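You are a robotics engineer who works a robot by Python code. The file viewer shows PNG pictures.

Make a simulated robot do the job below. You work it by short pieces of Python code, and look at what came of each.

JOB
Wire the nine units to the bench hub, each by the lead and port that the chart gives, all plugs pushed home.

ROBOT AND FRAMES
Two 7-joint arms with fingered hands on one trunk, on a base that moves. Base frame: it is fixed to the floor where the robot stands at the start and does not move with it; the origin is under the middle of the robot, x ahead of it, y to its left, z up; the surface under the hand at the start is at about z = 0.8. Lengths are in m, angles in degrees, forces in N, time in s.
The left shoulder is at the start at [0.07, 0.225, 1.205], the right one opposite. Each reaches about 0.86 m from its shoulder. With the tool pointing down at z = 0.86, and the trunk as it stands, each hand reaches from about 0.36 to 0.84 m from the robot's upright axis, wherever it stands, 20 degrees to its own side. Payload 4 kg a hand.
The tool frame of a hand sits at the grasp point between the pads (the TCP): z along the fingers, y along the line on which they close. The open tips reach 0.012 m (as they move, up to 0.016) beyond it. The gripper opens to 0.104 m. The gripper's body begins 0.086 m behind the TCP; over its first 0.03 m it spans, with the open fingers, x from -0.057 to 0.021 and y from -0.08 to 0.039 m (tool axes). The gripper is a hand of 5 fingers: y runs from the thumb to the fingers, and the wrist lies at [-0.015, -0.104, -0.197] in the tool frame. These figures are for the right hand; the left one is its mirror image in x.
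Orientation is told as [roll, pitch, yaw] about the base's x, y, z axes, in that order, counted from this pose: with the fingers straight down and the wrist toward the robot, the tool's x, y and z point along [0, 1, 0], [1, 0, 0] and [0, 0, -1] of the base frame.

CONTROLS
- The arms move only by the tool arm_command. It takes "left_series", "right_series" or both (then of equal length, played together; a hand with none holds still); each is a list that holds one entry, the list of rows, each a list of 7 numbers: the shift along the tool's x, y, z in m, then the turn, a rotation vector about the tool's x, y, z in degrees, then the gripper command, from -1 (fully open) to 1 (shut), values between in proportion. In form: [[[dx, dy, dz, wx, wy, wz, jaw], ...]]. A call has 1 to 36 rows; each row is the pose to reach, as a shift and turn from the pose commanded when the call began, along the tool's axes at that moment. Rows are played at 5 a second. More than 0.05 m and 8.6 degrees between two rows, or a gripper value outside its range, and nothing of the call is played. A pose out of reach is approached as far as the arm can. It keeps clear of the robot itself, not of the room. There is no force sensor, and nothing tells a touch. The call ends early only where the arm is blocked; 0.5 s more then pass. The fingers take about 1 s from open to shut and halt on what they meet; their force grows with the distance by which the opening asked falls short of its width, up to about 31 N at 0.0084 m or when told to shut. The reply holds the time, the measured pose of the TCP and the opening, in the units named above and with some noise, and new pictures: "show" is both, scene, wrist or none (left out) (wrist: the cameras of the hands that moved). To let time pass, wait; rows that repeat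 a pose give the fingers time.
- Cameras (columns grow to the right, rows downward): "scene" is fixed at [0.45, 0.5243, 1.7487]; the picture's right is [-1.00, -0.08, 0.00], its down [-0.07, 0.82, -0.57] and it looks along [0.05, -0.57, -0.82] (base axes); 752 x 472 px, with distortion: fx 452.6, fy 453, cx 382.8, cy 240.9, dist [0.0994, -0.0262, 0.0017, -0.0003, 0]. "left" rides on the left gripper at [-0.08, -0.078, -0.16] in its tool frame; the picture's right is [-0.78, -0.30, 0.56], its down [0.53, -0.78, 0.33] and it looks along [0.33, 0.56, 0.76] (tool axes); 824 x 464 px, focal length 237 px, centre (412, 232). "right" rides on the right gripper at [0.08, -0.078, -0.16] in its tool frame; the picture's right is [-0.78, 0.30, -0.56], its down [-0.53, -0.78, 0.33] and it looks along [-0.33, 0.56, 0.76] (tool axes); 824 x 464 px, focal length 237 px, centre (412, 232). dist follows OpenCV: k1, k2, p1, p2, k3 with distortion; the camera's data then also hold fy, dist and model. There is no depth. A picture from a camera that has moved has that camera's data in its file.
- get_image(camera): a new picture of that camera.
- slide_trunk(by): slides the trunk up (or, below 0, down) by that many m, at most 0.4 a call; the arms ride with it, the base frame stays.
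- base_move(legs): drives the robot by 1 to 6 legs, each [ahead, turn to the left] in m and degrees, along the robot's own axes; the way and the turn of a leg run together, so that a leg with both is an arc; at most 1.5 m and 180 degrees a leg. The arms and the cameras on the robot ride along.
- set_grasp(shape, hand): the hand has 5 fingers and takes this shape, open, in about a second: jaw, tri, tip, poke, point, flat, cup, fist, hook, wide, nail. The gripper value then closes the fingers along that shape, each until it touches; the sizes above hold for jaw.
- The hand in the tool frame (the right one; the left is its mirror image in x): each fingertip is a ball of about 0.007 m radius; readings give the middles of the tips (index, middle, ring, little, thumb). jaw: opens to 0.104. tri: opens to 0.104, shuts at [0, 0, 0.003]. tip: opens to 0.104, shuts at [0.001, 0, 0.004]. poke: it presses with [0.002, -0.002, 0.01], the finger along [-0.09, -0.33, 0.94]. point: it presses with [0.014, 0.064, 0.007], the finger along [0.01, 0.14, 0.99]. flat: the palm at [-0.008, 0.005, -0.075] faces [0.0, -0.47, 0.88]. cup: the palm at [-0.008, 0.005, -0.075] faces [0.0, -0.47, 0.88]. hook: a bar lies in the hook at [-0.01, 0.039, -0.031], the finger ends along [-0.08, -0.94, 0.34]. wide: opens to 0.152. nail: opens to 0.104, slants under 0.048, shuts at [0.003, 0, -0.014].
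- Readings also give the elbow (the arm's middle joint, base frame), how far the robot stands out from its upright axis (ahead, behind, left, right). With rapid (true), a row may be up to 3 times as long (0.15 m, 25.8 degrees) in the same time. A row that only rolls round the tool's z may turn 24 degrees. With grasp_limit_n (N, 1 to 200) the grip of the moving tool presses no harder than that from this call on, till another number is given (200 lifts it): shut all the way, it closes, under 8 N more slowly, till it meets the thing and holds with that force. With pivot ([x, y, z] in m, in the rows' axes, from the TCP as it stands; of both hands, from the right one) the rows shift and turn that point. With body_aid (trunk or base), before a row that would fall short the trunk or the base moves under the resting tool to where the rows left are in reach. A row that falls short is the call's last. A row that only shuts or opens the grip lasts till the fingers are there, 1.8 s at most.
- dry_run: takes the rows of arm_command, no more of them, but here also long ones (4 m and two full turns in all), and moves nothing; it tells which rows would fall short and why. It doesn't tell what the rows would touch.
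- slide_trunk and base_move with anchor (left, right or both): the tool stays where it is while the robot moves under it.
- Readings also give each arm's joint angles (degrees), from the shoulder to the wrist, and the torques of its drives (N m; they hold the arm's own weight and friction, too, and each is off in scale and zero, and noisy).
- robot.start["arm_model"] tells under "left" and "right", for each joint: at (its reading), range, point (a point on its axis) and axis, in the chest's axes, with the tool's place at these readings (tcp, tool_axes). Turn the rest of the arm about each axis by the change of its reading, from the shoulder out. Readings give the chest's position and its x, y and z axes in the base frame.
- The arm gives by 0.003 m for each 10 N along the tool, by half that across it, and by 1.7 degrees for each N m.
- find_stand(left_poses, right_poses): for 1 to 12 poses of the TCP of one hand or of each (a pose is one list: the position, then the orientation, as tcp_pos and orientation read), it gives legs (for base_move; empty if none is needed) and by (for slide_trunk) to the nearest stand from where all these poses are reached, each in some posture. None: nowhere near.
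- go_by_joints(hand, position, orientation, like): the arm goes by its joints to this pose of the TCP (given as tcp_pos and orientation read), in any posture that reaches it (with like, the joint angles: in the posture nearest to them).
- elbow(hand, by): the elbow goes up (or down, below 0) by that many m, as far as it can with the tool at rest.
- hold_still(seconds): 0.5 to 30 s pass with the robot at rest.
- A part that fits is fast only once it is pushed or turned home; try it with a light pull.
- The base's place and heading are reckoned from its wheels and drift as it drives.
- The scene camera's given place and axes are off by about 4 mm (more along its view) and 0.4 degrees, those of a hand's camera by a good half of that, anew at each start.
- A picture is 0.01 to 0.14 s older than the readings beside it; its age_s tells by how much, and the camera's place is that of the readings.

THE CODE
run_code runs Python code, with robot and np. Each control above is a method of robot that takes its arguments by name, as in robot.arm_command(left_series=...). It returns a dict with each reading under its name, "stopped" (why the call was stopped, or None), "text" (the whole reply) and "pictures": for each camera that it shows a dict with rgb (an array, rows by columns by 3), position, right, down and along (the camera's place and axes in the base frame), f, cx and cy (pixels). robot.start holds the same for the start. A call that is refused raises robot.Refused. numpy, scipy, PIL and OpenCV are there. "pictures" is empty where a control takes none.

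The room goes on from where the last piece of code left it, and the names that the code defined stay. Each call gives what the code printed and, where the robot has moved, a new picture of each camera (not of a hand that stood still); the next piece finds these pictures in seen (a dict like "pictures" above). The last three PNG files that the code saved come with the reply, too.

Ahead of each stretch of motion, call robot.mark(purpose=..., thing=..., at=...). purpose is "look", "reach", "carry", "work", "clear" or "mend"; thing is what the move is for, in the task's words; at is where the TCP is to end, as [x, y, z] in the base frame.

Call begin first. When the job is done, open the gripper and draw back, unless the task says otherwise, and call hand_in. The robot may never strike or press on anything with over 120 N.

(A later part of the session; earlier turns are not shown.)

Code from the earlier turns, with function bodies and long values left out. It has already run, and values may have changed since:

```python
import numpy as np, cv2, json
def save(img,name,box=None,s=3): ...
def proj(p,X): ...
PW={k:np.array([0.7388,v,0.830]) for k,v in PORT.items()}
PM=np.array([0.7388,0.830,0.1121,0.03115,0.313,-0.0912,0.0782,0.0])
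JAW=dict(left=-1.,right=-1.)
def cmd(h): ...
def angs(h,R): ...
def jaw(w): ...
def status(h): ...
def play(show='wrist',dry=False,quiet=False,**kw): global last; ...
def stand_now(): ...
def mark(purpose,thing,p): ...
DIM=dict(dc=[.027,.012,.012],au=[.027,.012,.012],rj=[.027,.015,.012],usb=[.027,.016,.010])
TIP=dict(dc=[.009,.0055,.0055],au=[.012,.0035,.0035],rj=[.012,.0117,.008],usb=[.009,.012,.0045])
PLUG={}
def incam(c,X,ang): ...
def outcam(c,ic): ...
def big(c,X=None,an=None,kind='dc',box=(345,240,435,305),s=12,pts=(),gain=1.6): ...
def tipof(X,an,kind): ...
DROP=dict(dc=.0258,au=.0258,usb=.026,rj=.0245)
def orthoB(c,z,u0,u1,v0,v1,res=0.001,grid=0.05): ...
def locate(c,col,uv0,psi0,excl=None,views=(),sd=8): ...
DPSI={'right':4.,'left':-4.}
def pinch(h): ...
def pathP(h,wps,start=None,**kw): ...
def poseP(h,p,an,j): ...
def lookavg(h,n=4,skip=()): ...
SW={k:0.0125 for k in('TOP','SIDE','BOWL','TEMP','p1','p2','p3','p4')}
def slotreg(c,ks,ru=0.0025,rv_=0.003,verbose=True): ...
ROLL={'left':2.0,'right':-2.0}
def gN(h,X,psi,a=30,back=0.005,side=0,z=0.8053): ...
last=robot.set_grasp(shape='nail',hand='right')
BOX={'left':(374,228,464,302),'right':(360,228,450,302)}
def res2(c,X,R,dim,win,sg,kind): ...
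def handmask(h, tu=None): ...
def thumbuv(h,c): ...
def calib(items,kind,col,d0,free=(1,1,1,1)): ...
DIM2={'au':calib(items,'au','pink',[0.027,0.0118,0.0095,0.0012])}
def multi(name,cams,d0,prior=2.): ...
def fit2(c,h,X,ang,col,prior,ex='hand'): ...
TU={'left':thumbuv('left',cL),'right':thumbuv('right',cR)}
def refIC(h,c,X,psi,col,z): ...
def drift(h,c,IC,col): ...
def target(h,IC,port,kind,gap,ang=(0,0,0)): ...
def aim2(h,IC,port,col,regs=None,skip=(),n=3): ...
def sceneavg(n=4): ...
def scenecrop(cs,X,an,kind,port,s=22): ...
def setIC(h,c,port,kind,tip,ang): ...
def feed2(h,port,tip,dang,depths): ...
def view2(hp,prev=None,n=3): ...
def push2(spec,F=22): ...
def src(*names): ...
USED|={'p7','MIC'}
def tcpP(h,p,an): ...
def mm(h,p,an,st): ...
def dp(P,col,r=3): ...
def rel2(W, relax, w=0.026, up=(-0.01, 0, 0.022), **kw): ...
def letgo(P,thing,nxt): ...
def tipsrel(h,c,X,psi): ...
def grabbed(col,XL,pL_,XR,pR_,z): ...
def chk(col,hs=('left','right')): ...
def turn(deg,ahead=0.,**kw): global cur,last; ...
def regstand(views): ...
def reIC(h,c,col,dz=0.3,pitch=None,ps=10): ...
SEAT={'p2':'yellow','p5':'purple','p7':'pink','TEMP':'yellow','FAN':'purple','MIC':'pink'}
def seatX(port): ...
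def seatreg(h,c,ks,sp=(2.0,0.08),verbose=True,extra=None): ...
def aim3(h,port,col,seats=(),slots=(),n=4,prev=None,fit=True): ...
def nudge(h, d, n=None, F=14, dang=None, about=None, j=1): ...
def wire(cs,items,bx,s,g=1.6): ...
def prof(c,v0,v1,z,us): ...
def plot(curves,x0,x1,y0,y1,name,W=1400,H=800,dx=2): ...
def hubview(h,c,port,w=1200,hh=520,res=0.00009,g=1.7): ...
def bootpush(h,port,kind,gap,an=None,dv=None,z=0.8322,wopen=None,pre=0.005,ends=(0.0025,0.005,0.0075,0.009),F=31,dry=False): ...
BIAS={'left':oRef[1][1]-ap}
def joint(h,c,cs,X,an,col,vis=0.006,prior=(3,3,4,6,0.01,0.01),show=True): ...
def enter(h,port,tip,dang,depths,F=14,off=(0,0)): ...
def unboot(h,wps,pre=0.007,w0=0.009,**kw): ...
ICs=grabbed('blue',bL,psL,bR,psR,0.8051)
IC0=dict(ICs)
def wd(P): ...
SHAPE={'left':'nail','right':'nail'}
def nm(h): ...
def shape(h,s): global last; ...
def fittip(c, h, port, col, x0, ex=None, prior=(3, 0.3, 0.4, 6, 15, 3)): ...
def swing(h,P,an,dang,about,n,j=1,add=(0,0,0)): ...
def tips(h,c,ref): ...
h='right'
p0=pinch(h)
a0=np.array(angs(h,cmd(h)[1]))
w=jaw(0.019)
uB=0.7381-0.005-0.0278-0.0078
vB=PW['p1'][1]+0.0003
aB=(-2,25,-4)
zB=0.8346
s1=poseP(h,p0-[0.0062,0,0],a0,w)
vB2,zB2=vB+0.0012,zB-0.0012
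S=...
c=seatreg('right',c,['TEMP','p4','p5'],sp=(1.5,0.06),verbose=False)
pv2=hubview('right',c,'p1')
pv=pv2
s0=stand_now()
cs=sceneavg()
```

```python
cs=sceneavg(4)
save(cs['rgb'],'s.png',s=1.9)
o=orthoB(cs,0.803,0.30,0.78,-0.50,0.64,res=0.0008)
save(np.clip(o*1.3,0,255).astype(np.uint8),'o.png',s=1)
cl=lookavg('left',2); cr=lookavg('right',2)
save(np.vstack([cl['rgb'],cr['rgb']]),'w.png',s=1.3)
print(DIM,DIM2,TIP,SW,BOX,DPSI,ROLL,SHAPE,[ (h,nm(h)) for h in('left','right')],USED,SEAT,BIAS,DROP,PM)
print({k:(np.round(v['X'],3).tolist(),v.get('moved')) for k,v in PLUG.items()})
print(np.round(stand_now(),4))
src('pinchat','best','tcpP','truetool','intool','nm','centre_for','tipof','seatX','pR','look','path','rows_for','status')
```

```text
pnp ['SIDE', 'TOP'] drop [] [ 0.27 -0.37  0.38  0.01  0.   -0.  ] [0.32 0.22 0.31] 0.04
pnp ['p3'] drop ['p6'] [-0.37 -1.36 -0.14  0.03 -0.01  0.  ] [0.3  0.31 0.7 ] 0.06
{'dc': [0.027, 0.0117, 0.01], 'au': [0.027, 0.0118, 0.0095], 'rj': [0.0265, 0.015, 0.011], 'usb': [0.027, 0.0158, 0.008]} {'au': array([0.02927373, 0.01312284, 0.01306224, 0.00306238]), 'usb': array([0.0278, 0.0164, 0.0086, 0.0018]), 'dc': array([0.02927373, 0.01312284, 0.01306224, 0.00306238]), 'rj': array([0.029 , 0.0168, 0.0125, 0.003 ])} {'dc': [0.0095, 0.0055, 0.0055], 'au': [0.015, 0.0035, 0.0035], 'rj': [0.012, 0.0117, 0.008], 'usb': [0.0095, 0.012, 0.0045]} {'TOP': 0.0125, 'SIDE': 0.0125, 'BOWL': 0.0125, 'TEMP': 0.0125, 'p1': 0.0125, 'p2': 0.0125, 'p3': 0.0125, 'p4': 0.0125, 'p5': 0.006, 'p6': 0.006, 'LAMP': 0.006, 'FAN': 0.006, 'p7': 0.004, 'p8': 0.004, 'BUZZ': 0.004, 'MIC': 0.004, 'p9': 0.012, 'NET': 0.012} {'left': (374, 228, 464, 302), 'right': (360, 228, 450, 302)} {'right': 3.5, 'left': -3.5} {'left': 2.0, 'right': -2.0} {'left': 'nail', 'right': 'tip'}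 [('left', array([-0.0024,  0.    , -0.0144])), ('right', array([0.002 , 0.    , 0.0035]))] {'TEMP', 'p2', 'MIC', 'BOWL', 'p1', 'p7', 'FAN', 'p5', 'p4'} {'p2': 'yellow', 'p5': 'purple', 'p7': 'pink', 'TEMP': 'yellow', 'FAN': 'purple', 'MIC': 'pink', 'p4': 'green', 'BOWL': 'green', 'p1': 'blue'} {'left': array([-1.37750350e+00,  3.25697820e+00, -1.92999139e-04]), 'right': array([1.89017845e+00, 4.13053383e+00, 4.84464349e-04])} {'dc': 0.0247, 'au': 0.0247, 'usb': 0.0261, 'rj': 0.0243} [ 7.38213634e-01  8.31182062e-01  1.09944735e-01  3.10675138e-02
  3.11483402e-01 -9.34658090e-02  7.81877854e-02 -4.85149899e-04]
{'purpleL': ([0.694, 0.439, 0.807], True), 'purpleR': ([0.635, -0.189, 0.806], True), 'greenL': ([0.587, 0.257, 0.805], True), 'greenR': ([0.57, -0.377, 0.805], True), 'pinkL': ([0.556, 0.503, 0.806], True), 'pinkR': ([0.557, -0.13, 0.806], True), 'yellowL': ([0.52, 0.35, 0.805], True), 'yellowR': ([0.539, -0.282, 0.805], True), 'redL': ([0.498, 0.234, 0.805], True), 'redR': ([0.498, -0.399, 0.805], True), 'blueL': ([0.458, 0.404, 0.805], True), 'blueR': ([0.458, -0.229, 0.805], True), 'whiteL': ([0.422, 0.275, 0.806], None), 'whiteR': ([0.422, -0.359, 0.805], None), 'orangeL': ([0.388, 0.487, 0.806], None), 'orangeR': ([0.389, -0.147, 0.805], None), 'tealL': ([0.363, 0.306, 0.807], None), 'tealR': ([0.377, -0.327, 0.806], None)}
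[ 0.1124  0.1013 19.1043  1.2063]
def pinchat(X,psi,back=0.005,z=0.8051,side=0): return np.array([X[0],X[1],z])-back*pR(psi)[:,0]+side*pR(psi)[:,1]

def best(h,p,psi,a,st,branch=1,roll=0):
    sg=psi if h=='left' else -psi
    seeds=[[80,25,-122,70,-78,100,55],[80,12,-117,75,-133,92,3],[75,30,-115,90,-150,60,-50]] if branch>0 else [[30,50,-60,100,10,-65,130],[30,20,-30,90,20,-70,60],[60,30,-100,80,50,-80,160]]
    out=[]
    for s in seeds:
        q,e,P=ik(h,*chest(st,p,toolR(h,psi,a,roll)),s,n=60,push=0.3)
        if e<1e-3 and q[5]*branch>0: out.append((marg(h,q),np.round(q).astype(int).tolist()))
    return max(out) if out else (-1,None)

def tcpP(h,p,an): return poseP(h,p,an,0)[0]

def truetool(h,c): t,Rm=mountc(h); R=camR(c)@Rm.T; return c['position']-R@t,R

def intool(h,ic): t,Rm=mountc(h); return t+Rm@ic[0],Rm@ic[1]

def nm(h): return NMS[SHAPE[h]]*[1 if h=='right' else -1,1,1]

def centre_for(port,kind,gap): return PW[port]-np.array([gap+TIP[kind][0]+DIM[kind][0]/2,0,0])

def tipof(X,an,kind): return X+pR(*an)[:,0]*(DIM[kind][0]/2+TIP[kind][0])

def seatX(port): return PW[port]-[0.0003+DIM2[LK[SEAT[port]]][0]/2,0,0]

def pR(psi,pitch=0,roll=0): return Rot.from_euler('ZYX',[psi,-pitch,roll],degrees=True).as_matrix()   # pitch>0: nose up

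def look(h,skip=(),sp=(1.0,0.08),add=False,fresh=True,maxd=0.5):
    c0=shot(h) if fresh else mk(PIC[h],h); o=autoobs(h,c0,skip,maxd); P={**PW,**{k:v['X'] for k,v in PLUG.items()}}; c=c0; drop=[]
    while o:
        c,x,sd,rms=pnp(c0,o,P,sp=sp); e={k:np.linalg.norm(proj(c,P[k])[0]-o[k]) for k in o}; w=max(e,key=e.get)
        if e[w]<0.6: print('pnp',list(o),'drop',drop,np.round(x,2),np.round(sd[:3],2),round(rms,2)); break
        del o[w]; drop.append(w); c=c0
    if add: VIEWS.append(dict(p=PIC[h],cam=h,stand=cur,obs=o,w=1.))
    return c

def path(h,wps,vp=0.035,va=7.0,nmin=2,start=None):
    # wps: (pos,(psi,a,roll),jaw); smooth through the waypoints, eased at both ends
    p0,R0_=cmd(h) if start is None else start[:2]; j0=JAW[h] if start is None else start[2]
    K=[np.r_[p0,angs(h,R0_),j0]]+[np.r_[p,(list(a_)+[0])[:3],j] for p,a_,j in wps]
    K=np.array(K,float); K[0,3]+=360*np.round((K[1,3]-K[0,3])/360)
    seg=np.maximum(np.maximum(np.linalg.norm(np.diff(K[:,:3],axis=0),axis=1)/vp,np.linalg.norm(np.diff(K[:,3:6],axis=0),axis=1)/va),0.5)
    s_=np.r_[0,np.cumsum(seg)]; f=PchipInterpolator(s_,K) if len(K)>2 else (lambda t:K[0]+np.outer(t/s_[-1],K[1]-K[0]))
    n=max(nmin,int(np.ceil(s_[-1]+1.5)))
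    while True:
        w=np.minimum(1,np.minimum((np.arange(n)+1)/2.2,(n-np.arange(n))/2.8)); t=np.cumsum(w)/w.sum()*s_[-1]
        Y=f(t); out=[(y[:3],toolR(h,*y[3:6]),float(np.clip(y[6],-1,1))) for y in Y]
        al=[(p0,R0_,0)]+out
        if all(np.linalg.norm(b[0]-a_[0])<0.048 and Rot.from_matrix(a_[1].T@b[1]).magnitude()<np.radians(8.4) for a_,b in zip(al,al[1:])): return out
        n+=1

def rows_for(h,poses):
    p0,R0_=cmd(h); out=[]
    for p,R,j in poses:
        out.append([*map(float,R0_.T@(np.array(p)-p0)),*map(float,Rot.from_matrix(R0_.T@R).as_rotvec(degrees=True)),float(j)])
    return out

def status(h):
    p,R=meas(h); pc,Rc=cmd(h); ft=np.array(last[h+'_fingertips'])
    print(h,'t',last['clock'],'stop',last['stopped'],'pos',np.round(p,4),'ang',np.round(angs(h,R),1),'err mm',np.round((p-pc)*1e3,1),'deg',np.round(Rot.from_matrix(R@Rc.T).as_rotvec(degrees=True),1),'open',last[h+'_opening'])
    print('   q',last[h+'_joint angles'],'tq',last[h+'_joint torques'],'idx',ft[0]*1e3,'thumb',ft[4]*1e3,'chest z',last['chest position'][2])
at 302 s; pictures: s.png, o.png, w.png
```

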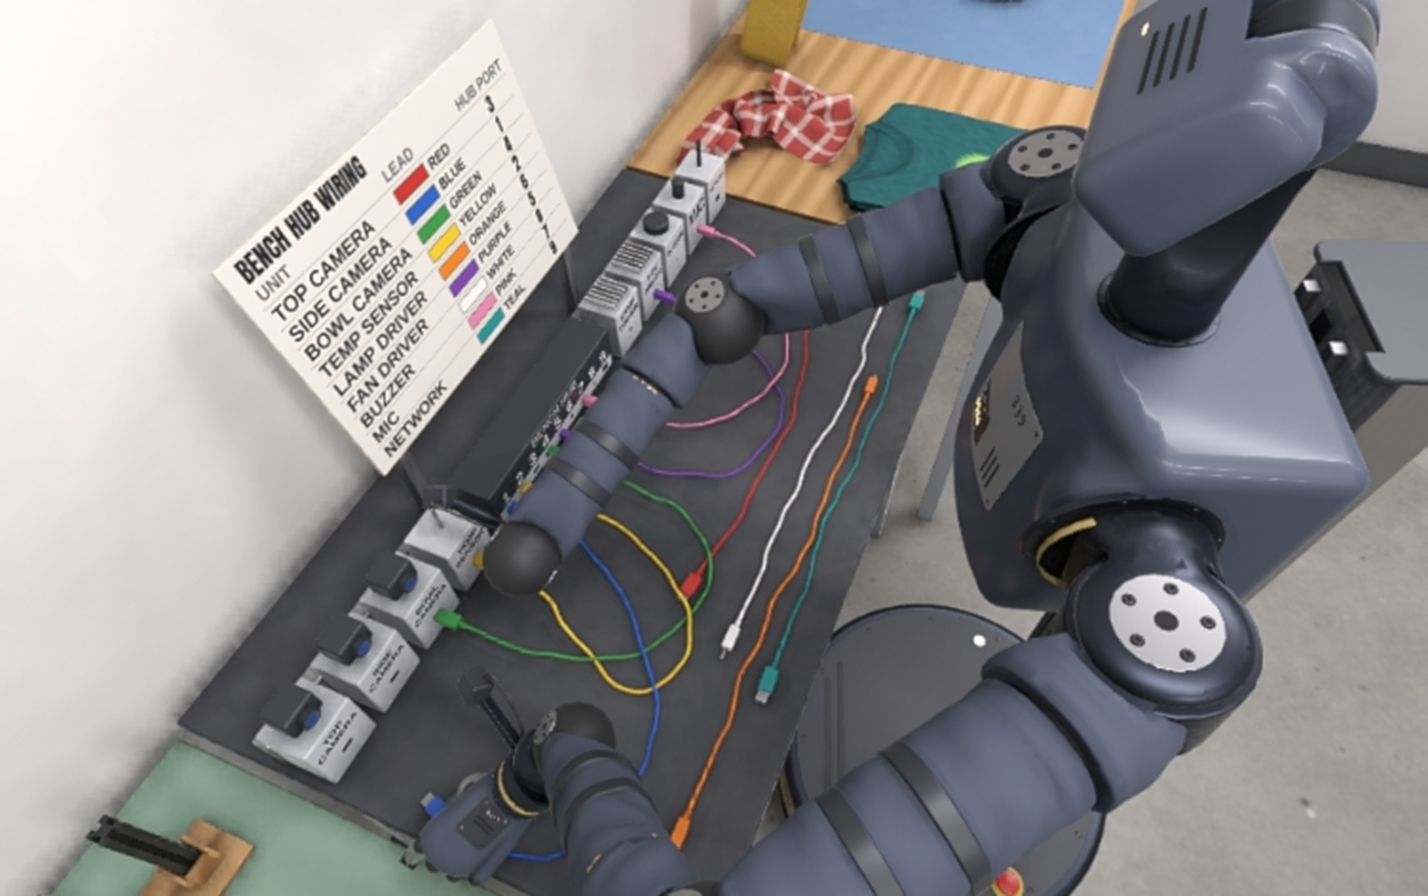

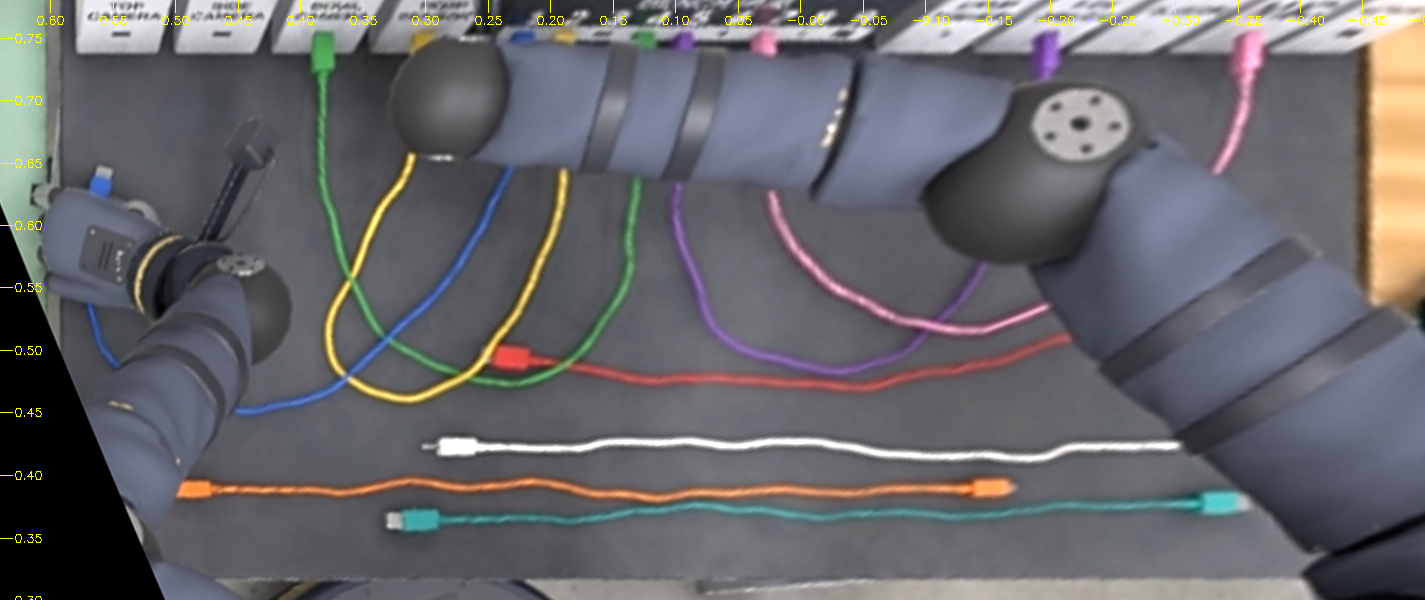

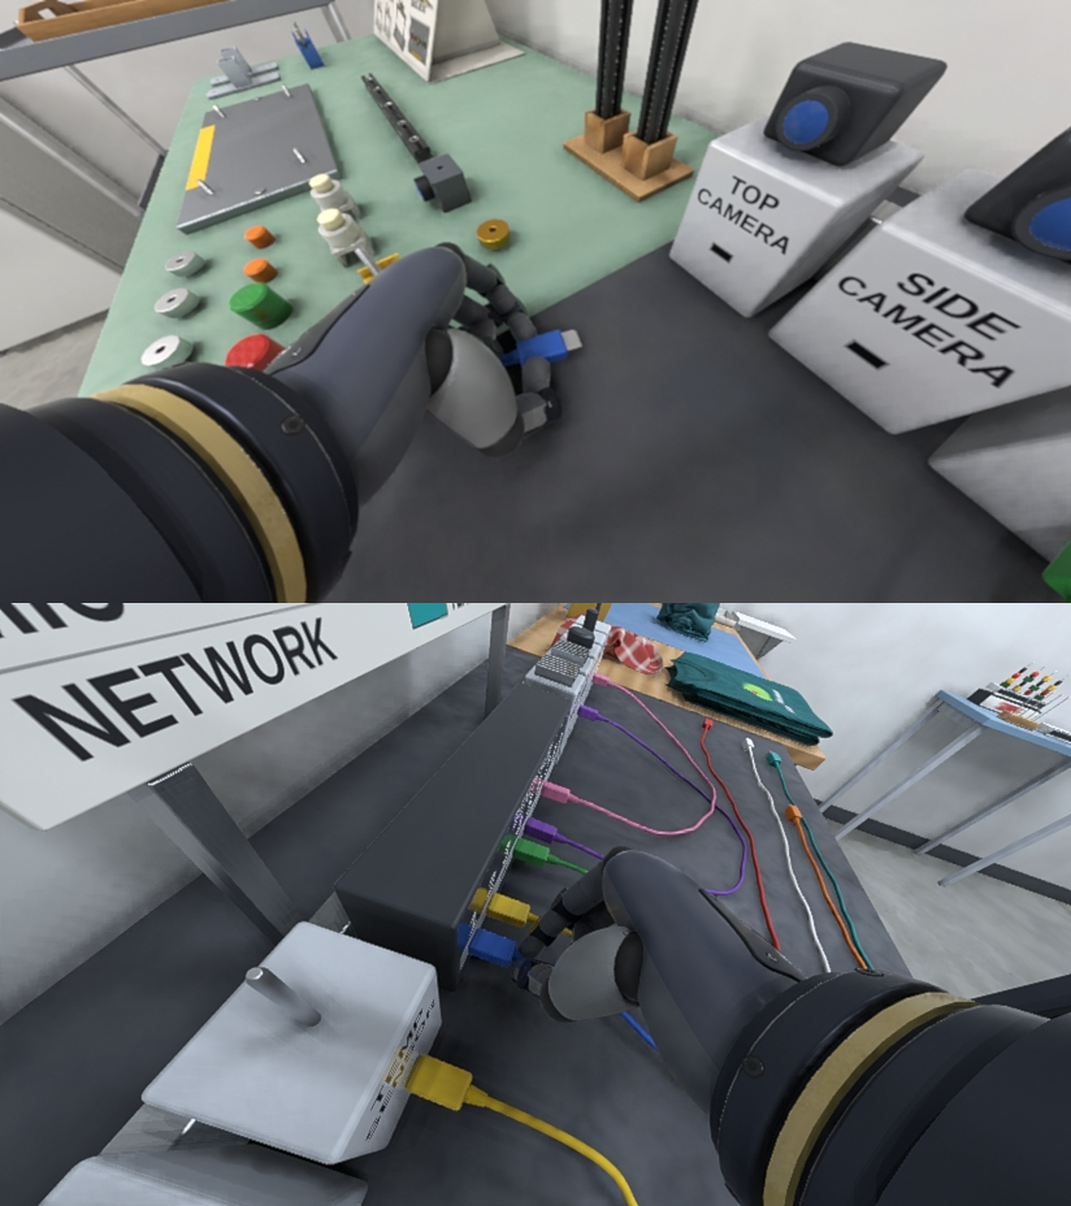

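```python
import linecache
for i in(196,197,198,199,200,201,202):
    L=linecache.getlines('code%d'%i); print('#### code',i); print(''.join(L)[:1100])
print(last['left_opening'],last['left_fingertips'],JAW)
h='left'; c=lookavg(h,6); TU[h]=thumbuv(h,c); Xp,ap=outcam(c,ICs[h]); print(np.round(Xp,4),np.round(ap,1))
o=drift(h,c,ICs[h],'blue')
IC=refIC(h,c,Xp,ap[0],'blue',0.8051); Xq,aq=outcam(c,IC); tipsrel(h,c,Xq,aq[0])
print([np.round(v,4) for v in fit2(c,h,Xq,aq,'blue',[3,2,0.5,10,10,8])[:2]])
save(np.hstack([big(c,box=BOX[h],s=8),big(c,Xq,aq,'usb',box=BOX[h],s=8)]),'a.png',s=1)
```

```text
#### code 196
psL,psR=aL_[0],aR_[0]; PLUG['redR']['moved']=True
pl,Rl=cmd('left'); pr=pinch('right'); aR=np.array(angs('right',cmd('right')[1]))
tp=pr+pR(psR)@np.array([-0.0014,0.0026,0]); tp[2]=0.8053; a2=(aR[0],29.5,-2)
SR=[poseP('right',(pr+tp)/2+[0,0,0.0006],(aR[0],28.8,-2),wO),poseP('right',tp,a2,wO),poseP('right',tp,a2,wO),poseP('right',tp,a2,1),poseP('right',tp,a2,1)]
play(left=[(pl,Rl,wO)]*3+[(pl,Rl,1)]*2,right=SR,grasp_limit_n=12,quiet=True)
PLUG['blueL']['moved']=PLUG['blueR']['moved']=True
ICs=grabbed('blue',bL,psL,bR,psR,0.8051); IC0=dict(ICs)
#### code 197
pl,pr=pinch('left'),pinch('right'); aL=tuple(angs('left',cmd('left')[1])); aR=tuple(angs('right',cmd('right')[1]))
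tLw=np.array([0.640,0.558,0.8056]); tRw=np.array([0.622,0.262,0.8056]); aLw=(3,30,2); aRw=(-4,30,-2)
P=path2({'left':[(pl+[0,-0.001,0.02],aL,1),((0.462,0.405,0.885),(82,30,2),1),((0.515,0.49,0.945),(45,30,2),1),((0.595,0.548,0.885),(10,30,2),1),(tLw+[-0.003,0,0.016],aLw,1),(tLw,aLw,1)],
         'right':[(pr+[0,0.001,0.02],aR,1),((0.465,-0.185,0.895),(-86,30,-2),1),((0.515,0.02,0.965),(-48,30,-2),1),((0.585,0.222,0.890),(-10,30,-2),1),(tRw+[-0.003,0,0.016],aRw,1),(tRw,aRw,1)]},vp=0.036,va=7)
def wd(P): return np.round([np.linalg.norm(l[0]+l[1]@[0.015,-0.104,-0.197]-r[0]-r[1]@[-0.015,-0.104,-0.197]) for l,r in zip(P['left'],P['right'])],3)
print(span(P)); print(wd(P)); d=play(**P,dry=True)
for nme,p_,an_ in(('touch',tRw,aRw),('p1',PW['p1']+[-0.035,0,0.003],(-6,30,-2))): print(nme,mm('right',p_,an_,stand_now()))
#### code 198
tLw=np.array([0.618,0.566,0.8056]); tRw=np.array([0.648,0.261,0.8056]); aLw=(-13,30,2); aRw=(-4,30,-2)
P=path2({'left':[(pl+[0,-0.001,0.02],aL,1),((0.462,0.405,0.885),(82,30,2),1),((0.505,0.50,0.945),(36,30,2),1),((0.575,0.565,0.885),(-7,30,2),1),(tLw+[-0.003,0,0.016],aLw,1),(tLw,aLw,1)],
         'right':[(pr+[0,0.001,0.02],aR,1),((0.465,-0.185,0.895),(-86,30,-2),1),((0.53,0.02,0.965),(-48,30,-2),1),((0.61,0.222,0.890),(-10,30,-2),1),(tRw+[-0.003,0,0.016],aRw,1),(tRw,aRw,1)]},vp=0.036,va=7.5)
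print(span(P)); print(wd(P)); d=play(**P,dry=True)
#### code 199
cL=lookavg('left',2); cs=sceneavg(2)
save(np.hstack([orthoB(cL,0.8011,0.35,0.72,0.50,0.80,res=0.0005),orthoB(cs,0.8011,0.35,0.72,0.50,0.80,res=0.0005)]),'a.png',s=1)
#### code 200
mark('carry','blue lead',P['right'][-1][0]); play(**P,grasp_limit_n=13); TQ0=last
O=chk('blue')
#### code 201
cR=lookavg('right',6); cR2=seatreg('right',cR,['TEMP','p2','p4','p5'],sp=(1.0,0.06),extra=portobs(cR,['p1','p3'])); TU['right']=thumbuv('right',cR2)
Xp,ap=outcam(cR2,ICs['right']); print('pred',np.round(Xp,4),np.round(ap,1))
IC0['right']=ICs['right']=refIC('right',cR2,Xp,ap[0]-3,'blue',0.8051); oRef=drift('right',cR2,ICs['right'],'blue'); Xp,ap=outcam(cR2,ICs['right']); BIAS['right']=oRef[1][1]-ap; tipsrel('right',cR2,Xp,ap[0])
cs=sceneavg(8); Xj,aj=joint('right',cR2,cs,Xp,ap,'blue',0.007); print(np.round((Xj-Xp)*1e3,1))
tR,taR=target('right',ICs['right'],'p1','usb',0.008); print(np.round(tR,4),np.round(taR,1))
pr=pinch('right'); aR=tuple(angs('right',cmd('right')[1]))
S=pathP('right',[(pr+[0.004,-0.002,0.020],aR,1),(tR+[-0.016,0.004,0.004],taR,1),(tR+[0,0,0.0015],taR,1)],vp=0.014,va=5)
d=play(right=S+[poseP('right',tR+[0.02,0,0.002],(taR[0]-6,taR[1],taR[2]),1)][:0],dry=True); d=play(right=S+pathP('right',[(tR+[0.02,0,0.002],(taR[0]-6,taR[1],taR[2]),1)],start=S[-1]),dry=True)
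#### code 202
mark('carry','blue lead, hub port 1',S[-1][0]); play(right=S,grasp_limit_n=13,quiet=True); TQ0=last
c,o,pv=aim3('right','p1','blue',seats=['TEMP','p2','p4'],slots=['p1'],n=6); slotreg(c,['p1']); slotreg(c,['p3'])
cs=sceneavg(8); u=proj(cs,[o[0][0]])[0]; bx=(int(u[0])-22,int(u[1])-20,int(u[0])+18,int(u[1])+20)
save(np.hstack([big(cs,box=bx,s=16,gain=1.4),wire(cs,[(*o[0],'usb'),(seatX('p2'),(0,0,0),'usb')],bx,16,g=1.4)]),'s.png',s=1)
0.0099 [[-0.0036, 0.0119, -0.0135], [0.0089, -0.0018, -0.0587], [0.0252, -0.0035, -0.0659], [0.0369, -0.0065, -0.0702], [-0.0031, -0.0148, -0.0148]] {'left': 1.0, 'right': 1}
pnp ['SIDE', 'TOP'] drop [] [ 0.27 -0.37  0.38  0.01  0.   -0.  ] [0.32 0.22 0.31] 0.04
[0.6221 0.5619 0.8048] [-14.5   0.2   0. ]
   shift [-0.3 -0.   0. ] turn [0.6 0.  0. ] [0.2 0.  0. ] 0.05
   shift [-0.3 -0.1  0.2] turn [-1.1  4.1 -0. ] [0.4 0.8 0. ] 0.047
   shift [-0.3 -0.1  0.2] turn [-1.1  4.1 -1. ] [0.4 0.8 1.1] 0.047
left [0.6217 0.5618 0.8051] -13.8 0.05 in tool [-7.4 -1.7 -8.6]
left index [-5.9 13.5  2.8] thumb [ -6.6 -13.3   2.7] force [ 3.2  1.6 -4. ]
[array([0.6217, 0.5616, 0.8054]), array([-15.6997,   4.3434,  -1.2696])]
at 302 s; pictures: a.png
```

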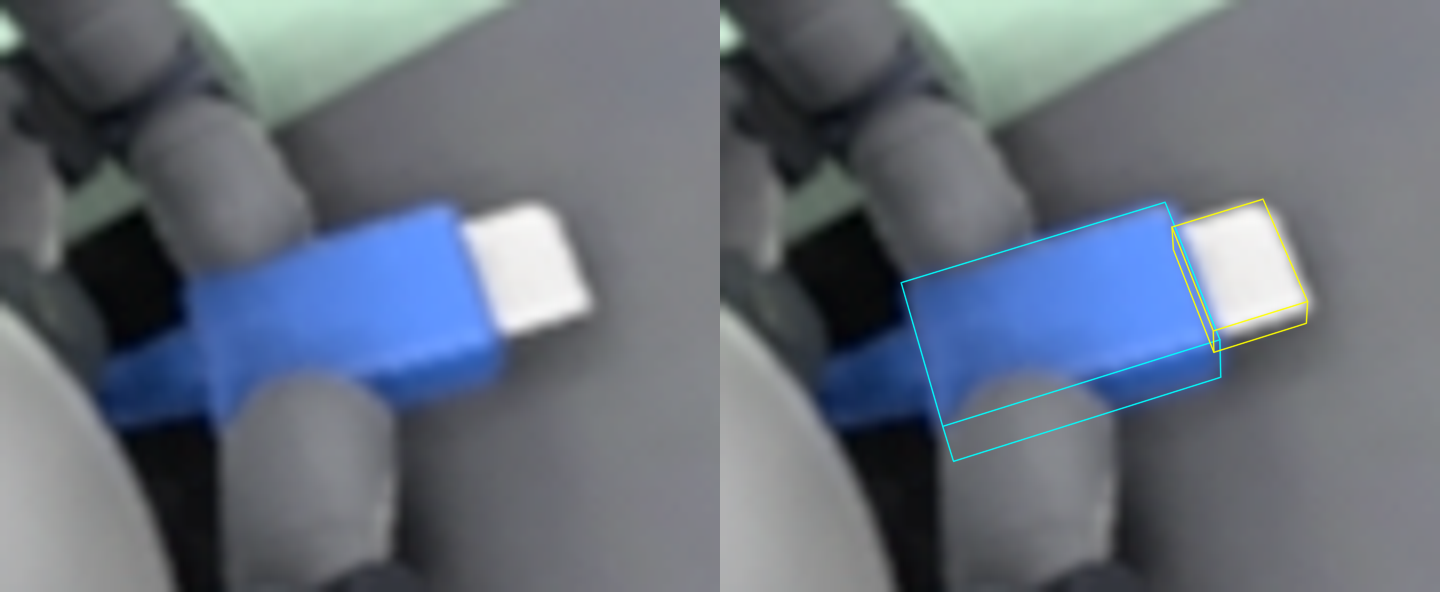

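```python
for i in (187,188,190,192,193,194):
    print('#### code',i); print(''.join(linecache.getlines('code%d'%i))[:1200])
IC0['left']=ICs['left']=IC; oRef=drift('left',c,IC,'blue'); BIAS['left']=oRef[1][1]-aq
tL,taL=target('left',ICs['left'],'SIDE','usb',0.006); print(np.round(tL,4),np.round(taL,1))
S0,SR=unboot('right',[((0.665,0.13,0.905),(-14,26,-2),jaw(0.02)),((0.61,-0.12,0.905),(-52,26,-2),jaw(0.026)),((0.584,-0.295,0.875),(-80,25,-2),jaw(0.026))],pre=0.008,vp=0.04,va=8)
pl=pinch('left'); aL=tuple(angs('left',cmd('left')[1]))
SL=pathP('left',[(pl+[0.002,-0.002,0.018],aL,1),((0.66,0.50,0.842),(taL[0]-3,taL[1],taL[2]),1),(tL+[-0.014,0.001,0.001],taL,1),(tL+[0,0.0008,0.001],taL,1)],vp=0.018,va=5)
l0=(*cmd('left'),1); print(len(SR),len(SL)); SL=[l0]*(len(SR)-len(SL))+SL
print(wd({'left':SL,'right':SR}))
d=play(left=[l0,l0]+SL,right=S0+SR,dry=True)
```

```text
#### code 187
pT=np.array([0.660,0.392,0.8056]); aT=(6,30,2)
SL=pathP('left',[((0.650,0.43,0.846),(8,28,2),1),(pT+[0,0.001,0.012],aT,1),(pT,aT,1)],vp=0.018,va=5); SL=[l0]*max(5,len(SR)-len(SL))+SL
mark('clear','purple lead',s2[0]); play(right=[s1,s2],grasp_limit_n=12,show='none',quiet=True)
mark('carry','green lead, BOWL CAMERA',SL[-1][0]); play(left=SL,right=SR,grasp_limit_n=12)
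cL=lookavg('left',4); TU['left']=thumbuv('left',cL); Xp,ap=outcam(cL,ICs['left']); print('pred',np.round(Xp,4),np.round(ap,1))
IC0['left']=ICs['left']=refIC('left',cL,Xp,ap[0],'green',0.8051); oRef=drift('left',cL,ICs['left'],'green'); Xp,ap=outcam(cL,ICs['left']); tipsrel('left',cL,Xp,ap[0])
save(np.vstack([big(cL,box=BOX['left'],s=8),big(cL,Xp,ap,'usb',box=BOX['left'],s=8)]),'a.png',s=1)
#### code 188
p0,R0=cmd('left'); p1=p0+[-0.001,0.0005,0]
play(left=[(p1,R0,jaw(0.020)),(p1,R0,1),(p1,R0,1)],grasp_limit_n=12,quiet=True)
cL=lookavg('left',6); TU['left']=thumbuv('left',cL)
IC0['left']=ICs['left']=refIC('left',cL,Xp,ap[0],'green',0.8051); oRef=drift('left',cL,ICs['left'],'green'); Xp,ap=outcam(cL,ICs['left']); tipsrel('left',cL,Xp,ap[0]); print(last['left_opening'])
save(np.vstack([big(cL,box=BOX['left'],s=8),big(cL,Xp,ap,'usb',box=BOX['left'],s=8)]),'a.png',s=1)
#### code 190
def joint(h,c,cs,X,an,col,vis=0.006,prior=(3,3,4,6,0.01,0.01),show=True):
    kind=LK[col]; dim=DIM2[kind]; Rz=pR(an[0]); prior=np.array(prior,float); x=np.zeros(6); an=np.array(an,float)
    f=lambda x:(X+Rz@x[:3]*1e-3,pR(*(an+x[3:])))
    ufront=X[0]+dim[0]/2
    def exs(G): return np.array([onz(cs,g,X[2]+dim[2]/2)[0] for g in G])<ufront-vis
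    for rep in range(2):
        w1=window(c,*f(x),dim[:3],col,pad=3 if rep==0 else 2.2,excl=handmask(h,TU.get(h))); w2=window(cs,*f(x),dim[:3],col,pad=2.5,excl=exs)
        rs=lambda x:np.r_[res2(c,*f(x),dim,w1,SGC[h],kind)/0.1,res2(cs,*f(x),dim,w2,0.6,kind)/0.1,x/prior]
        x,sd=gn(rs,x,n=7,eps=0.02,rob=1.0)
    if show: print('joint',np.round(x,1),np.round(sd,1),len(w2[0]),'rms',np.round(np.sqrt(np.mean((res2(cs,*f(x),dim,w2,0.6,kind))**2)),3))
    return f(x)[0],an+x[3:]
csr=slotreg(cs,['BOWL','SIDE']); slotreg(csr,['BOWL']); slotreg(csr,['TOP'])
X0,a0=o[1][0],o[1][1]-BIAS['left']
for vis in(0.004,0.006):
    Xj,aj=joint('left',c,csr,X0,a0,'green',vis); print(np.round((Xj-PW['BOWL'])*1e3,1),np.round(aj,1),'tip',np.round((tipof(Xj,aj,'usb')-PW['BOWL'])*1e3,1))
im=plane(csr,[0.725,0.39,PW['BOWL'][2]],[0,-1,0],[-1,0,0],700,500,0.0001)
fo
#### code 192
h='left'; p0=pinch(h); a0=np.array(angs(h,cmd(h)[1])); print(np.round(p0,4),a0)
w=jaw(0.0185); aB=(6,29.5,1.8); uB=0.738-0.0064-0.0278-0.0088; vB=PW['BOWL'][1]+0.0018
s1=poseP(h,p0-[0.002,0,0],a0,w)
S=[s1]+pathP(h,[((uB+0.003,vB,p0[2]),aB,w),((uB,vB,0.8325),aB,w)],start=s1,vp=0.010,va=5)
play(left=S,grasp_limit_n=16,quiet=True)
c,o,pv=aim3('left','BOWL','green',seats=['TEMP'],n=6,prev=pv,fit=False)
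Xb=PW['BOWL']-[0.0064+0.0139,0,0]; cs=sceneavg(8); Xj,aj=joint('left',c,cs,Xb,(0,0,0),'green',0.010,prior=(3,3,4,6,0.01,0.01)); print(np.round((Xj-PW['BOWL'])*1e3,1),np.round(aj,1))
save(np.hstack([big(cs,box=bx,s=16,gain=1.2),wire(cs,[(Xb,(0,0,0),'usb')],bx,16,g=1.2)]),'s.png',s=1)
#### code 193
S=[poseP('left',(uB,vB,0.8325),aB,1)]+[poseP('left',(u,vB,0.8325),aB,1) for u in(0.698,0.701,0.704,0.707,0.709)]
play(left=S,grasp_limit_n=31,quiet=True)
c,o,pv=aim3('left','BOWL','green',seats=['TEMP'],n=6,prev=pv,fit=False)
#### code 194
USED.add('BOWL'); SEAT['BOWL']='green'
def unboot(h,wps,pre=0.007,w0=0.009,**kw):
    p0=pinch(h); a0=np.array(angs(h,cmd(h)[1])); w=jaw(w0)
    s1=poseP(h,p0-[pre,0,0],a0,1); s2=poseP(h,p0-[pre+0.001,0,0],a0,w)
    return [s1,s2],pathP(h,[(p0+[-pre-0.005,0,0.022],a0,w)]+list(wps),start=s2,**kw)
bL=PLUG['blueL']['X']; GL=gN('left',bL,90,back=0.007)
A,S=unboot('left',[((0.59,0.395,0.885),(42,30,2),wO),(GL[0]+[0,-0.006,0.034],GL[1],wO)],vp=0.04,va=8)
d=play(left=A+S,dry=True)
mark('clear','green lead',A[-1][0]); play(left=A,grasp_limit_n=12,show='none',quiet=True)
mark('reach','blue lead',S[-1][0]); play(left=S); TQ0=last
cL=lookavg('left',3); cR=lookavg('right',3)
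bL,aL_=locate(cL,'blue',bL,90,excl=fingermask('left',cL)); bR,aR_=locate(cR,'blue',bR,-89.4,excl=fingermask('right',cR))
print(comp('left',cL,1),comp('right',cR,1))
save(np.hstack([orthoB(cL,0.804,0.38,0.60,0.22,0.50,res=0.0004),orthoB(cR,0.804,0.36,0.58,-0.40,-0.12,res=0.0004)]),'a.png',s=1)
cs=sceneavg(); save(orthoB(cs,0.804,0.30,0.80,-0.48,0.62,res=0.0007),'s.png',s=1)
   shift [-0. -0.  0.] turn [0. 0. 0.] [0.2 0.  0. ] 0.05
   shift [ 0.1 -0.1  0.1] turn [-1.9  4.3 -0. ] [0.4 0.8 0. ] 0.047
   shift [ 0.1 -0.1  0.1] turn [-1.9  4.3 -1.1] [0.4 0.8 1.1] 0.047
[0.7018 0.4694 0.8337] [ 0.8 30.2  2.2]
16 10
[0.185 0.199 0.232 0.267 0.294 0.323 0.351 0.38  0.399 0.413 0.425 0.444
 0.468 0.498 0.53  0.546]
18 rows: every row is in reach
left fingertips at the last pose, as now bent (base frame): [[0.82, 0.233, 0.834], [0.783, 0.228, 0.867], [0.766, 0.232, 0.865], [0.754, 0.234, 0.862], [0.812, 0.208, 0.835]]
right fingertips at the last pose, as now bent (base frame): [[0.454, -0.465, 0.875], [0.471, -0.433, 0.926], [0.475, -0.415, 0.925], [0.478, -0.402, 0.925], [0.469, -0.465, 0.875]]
at 302 s; pictures: scene
```

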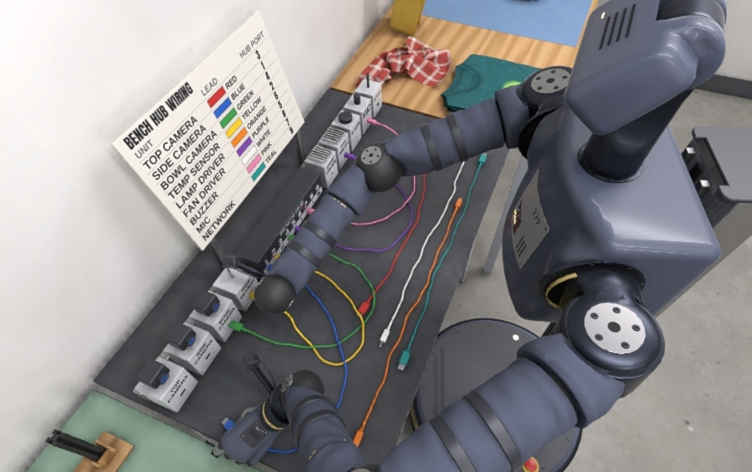

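```python
mark('clear','blue lead',S0[-1][0]); play(right=S0,grasp_limit_n=12,show='none',quiet=True)
mark('carry','blue lead, SIDE CAMERA',SL[-1][0]); play(left=SL,right=SR,grasp_limit_n=13); TQ0=last
c,o,pv=aim3('left','SIDE','blue',slots=['SIDE','TOP'],n=6); slotreg(c,['SIDE']); slotreg(c,['TOP'])
cs=sceneavg(8); csr=slotreg(cs,['SIDE','TOP']); X0,a0=o[1][0],o[1][1]-BIAS['left']
for vis in(0.004,0.006):
    Xj,aj=joint('left',c,csr,X0,a0,'blue',vis); print(np.round((Xj-PW['SIDE'])*1e3,1),np.round(aj,1),'tip',np.round((tipof(Xj,aj,'usb')-PW['SIDE'])*1e3,1))
u=proj(cs,[o[0][0]])[0]; bx=(int(u[0])-22,int(u[1])-20,int(u[0])+18,int(u[1])+20)
save(np.hstack([big(cs,box=bx,s=16,gain=1.2),wire(csr,[(Xj,aj,'usb')],bx,16,g=1.2)]),'s.png',s=1)
```

```text
left t 307.2 stop None pos [0.7077 0.4695 0.8209] ang [ 0.6 30.3  2.1] err mm [ 0.8 -1.3 -0.2] deg [-0.1 -0.1 -0.2] open 0.0099
   q [80.6, 16.4, -118.1, 73.4, -140.4, 74.9, -17.8] tq [19.2, 0.87, 7.99, 1.64, -0.84, 0.6, -0.01] idx [ -3.6  11.9 -13.5] thumb [ -3.5 -13.5 -15.3] chest z 1.2075
right t 307.2 stop None pos [ 0.5842 -0.2928  0.8763] ang [-80.1  24.9  -2.2] err mm [ 0.7 -1.  -1. ] deg [ 0.1  0.2 -0.1] open 0.0232
   q [97.8, 71.6, -129.5, 95.7, -87.5, 103.2, 39.9] tq [9.11, -2.65, 7.55, 0.73, 0.0, 0.7, 0.0] idx [ 0.4 19.4  4.1] thumb [  0.2 -21.4   3.6] chest z 1.2075
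slots {'SIDE': (np.float64(0.7), np.float64(1.2), 43), 'TOP': (np.float64(0.7), np.float64(1.1), 43)} -> [0.7 1.2 0. ]
left pred tip [-6.4 -0.6  2.8] [-0.1  0.2  0. ] true-cmd [-0.3 -1.3  1.7] force [0. 0. 0.] open 0.0099
   shift [ 0.2 -0.  -0. ] turn [ 1.3  0.  -0. ] [0.3 0.  0. ] 0.05
   shift [ 0.3 -0.1  0. ] turn [-0.8  4.6 -0. ] [0.4 0.8 0. ] 0.047
   shift [ 0.3 -0.1  0.1] turn [-0.8  4.6 -1.9] [0.4 0.8 1.3] 0.047
   tip [-6.1 -0.1  2.8] [1.2 0.2 0. ]
   tip [-6.1 -1.   4.7] [-0.9  4.9  0. ]
slots {'SIDE': (np.float64(-0.0), np.float64(-0.0), 43)} -> [-0. -0.  0.]
slots {'TOP': (np.float64(-0.0), np.float64(-0.1), 43)} -> [-0.  -0.1  0. ]
slots {'SIDE': (np.float64(-0.1), np.float64(-0.1), 61), 'TOP': (np.float64(-0.0), np.float64(-0.1), 82)} -> [-0.  -0.1  0. ]
joint [ 0.   0.4 -0.6  0.   0.  -0. ] [0.1 0.2 0.3 0.3 0.  0. ] 57 rms 0.072
[-29.   -0.2   2.1] [1.  0.5 0. ] tip [-6.   0.2  2.3]
joint [ 0.1  0.5 -0.8  0.   0.  -0. ] [0.1 0.1 0.3 0.3 0.  0. ] 69 rms 0.062
[-29.   -0.1   1.9] [1.  0.5 0. ] tip [-6.   0.3  2.1]
at 307 s; pictures: scene, right, left, a.png, s.png
```

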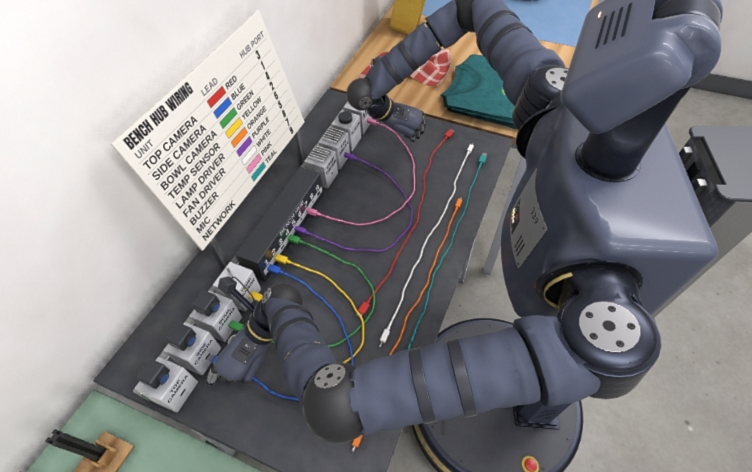

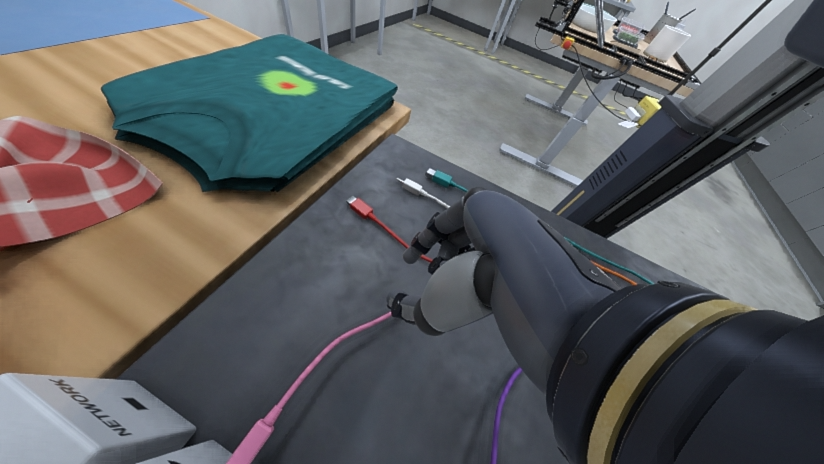

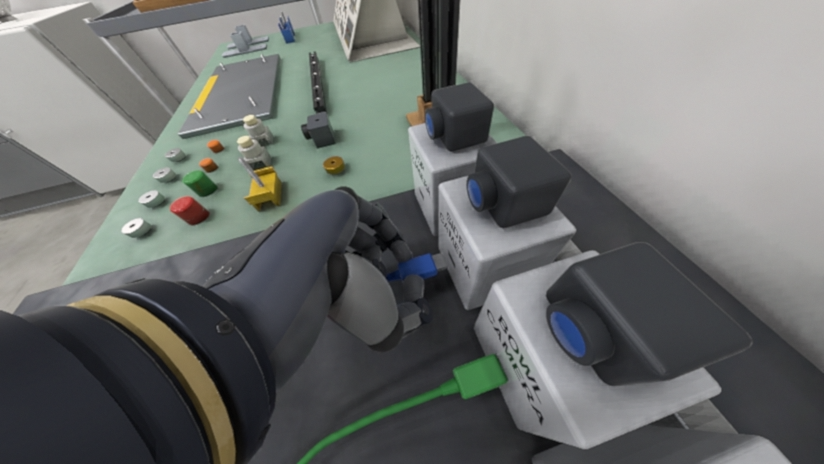

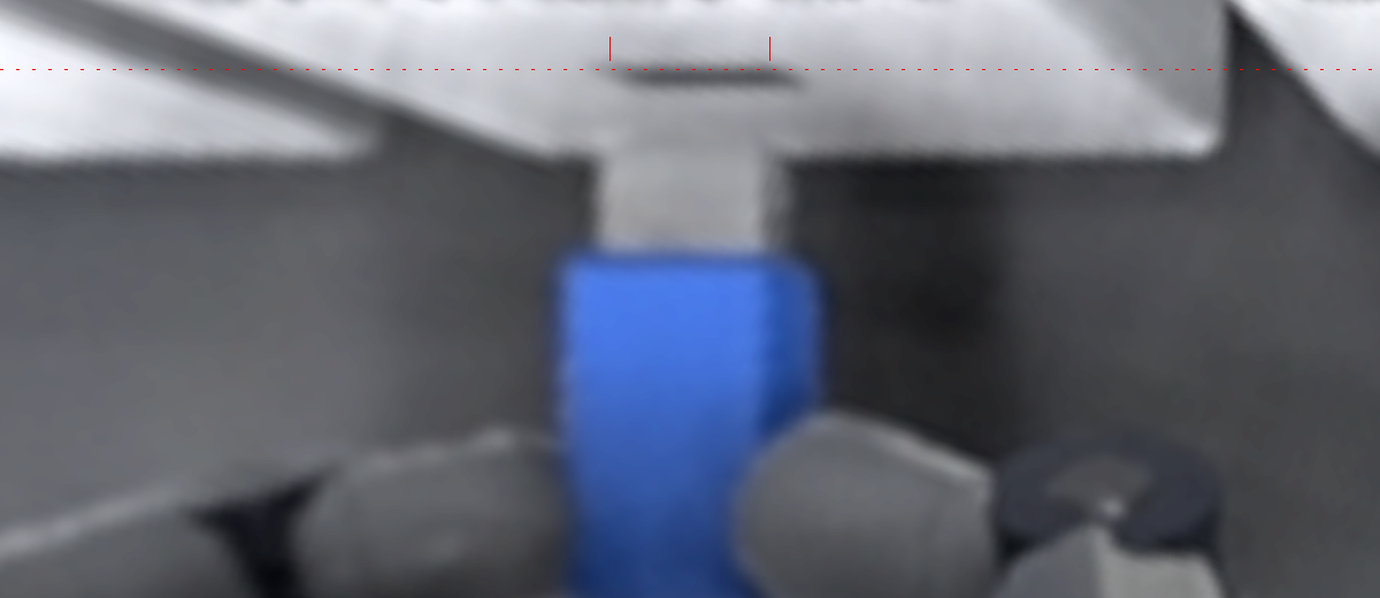

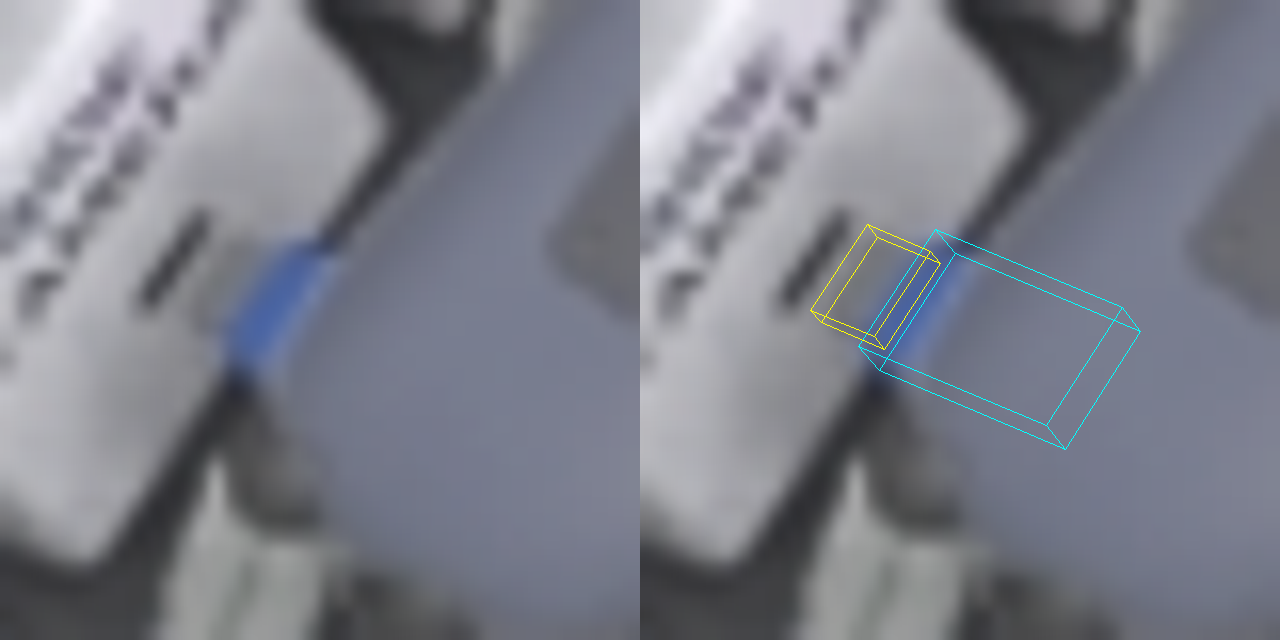

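```python
ICs['left']=incam(c,Xj+[0,-0.0001,0.0003],aj)
mark('work','blue lead, SIDE CAMERA',cmd('left')[0]+[0.016,0,-0.002])
enter('left','SIDE',(-6,0.15,2.4),(0.5,0,0),(-4.5,-2.5,-0.5,1.5,3.5,5.3),off=(0.2,0),F=16)
c,o,pv=aim3('left','SIDE','blue',seats=['BOWL'],slots=['TOP'],n=6,prev=pv); status('left')
```

```text
slots {'TOP': (np.float64(0.4), np.float64(1.0), 35)} -> [0.4 1.  0. ]
left pred tip [ 3.3  1.1 -1.5] [1.6 0.5 0. ] true-cmd [-2.3 -0.5  0.2] force [-6.7 -1.   1.5] open 0.0098
   shift [-1.   0.1  0. ] turn [0.4 0.  0. ] [0.3 0.  0. ] 0.062
   shift [-1.  -0.7  1.2] turn [-5.  11.2 -0. ] [0.5 0.9 0. ] 0.049
   shift [-1.  -0.7  1.3] turn [-4.9 11.1 -0.6] [0.5 0.9 1.4] 0.049
   tip [ 2.3  1.3 -1.5] [2.  0.5 0. ]
   tip [ 1.8 -1.6  4.2] [-3.4 11.7  0. ]
left t 308.9 stop None pos [0.7163 0.4704 0.8181] ang [ 1.3 30.4  2.1] err mm [-1.9 -0.3 -0.6] deg [-0.  -0.2 -0. ] open 0.0098
   q [79.7, 14.6, -117.7, 69.4, -139.7, 73.8, -18.9] tq [21.48, -0.28, 8.57, 0.13, -1.46, -0.07, 0.11] idx [ -3.6  11.9 -13.5] thumb [ -2.4 -14.7 -15.3] chest z 1.2058
at 309 s; pictures: scene, left, a.png
```

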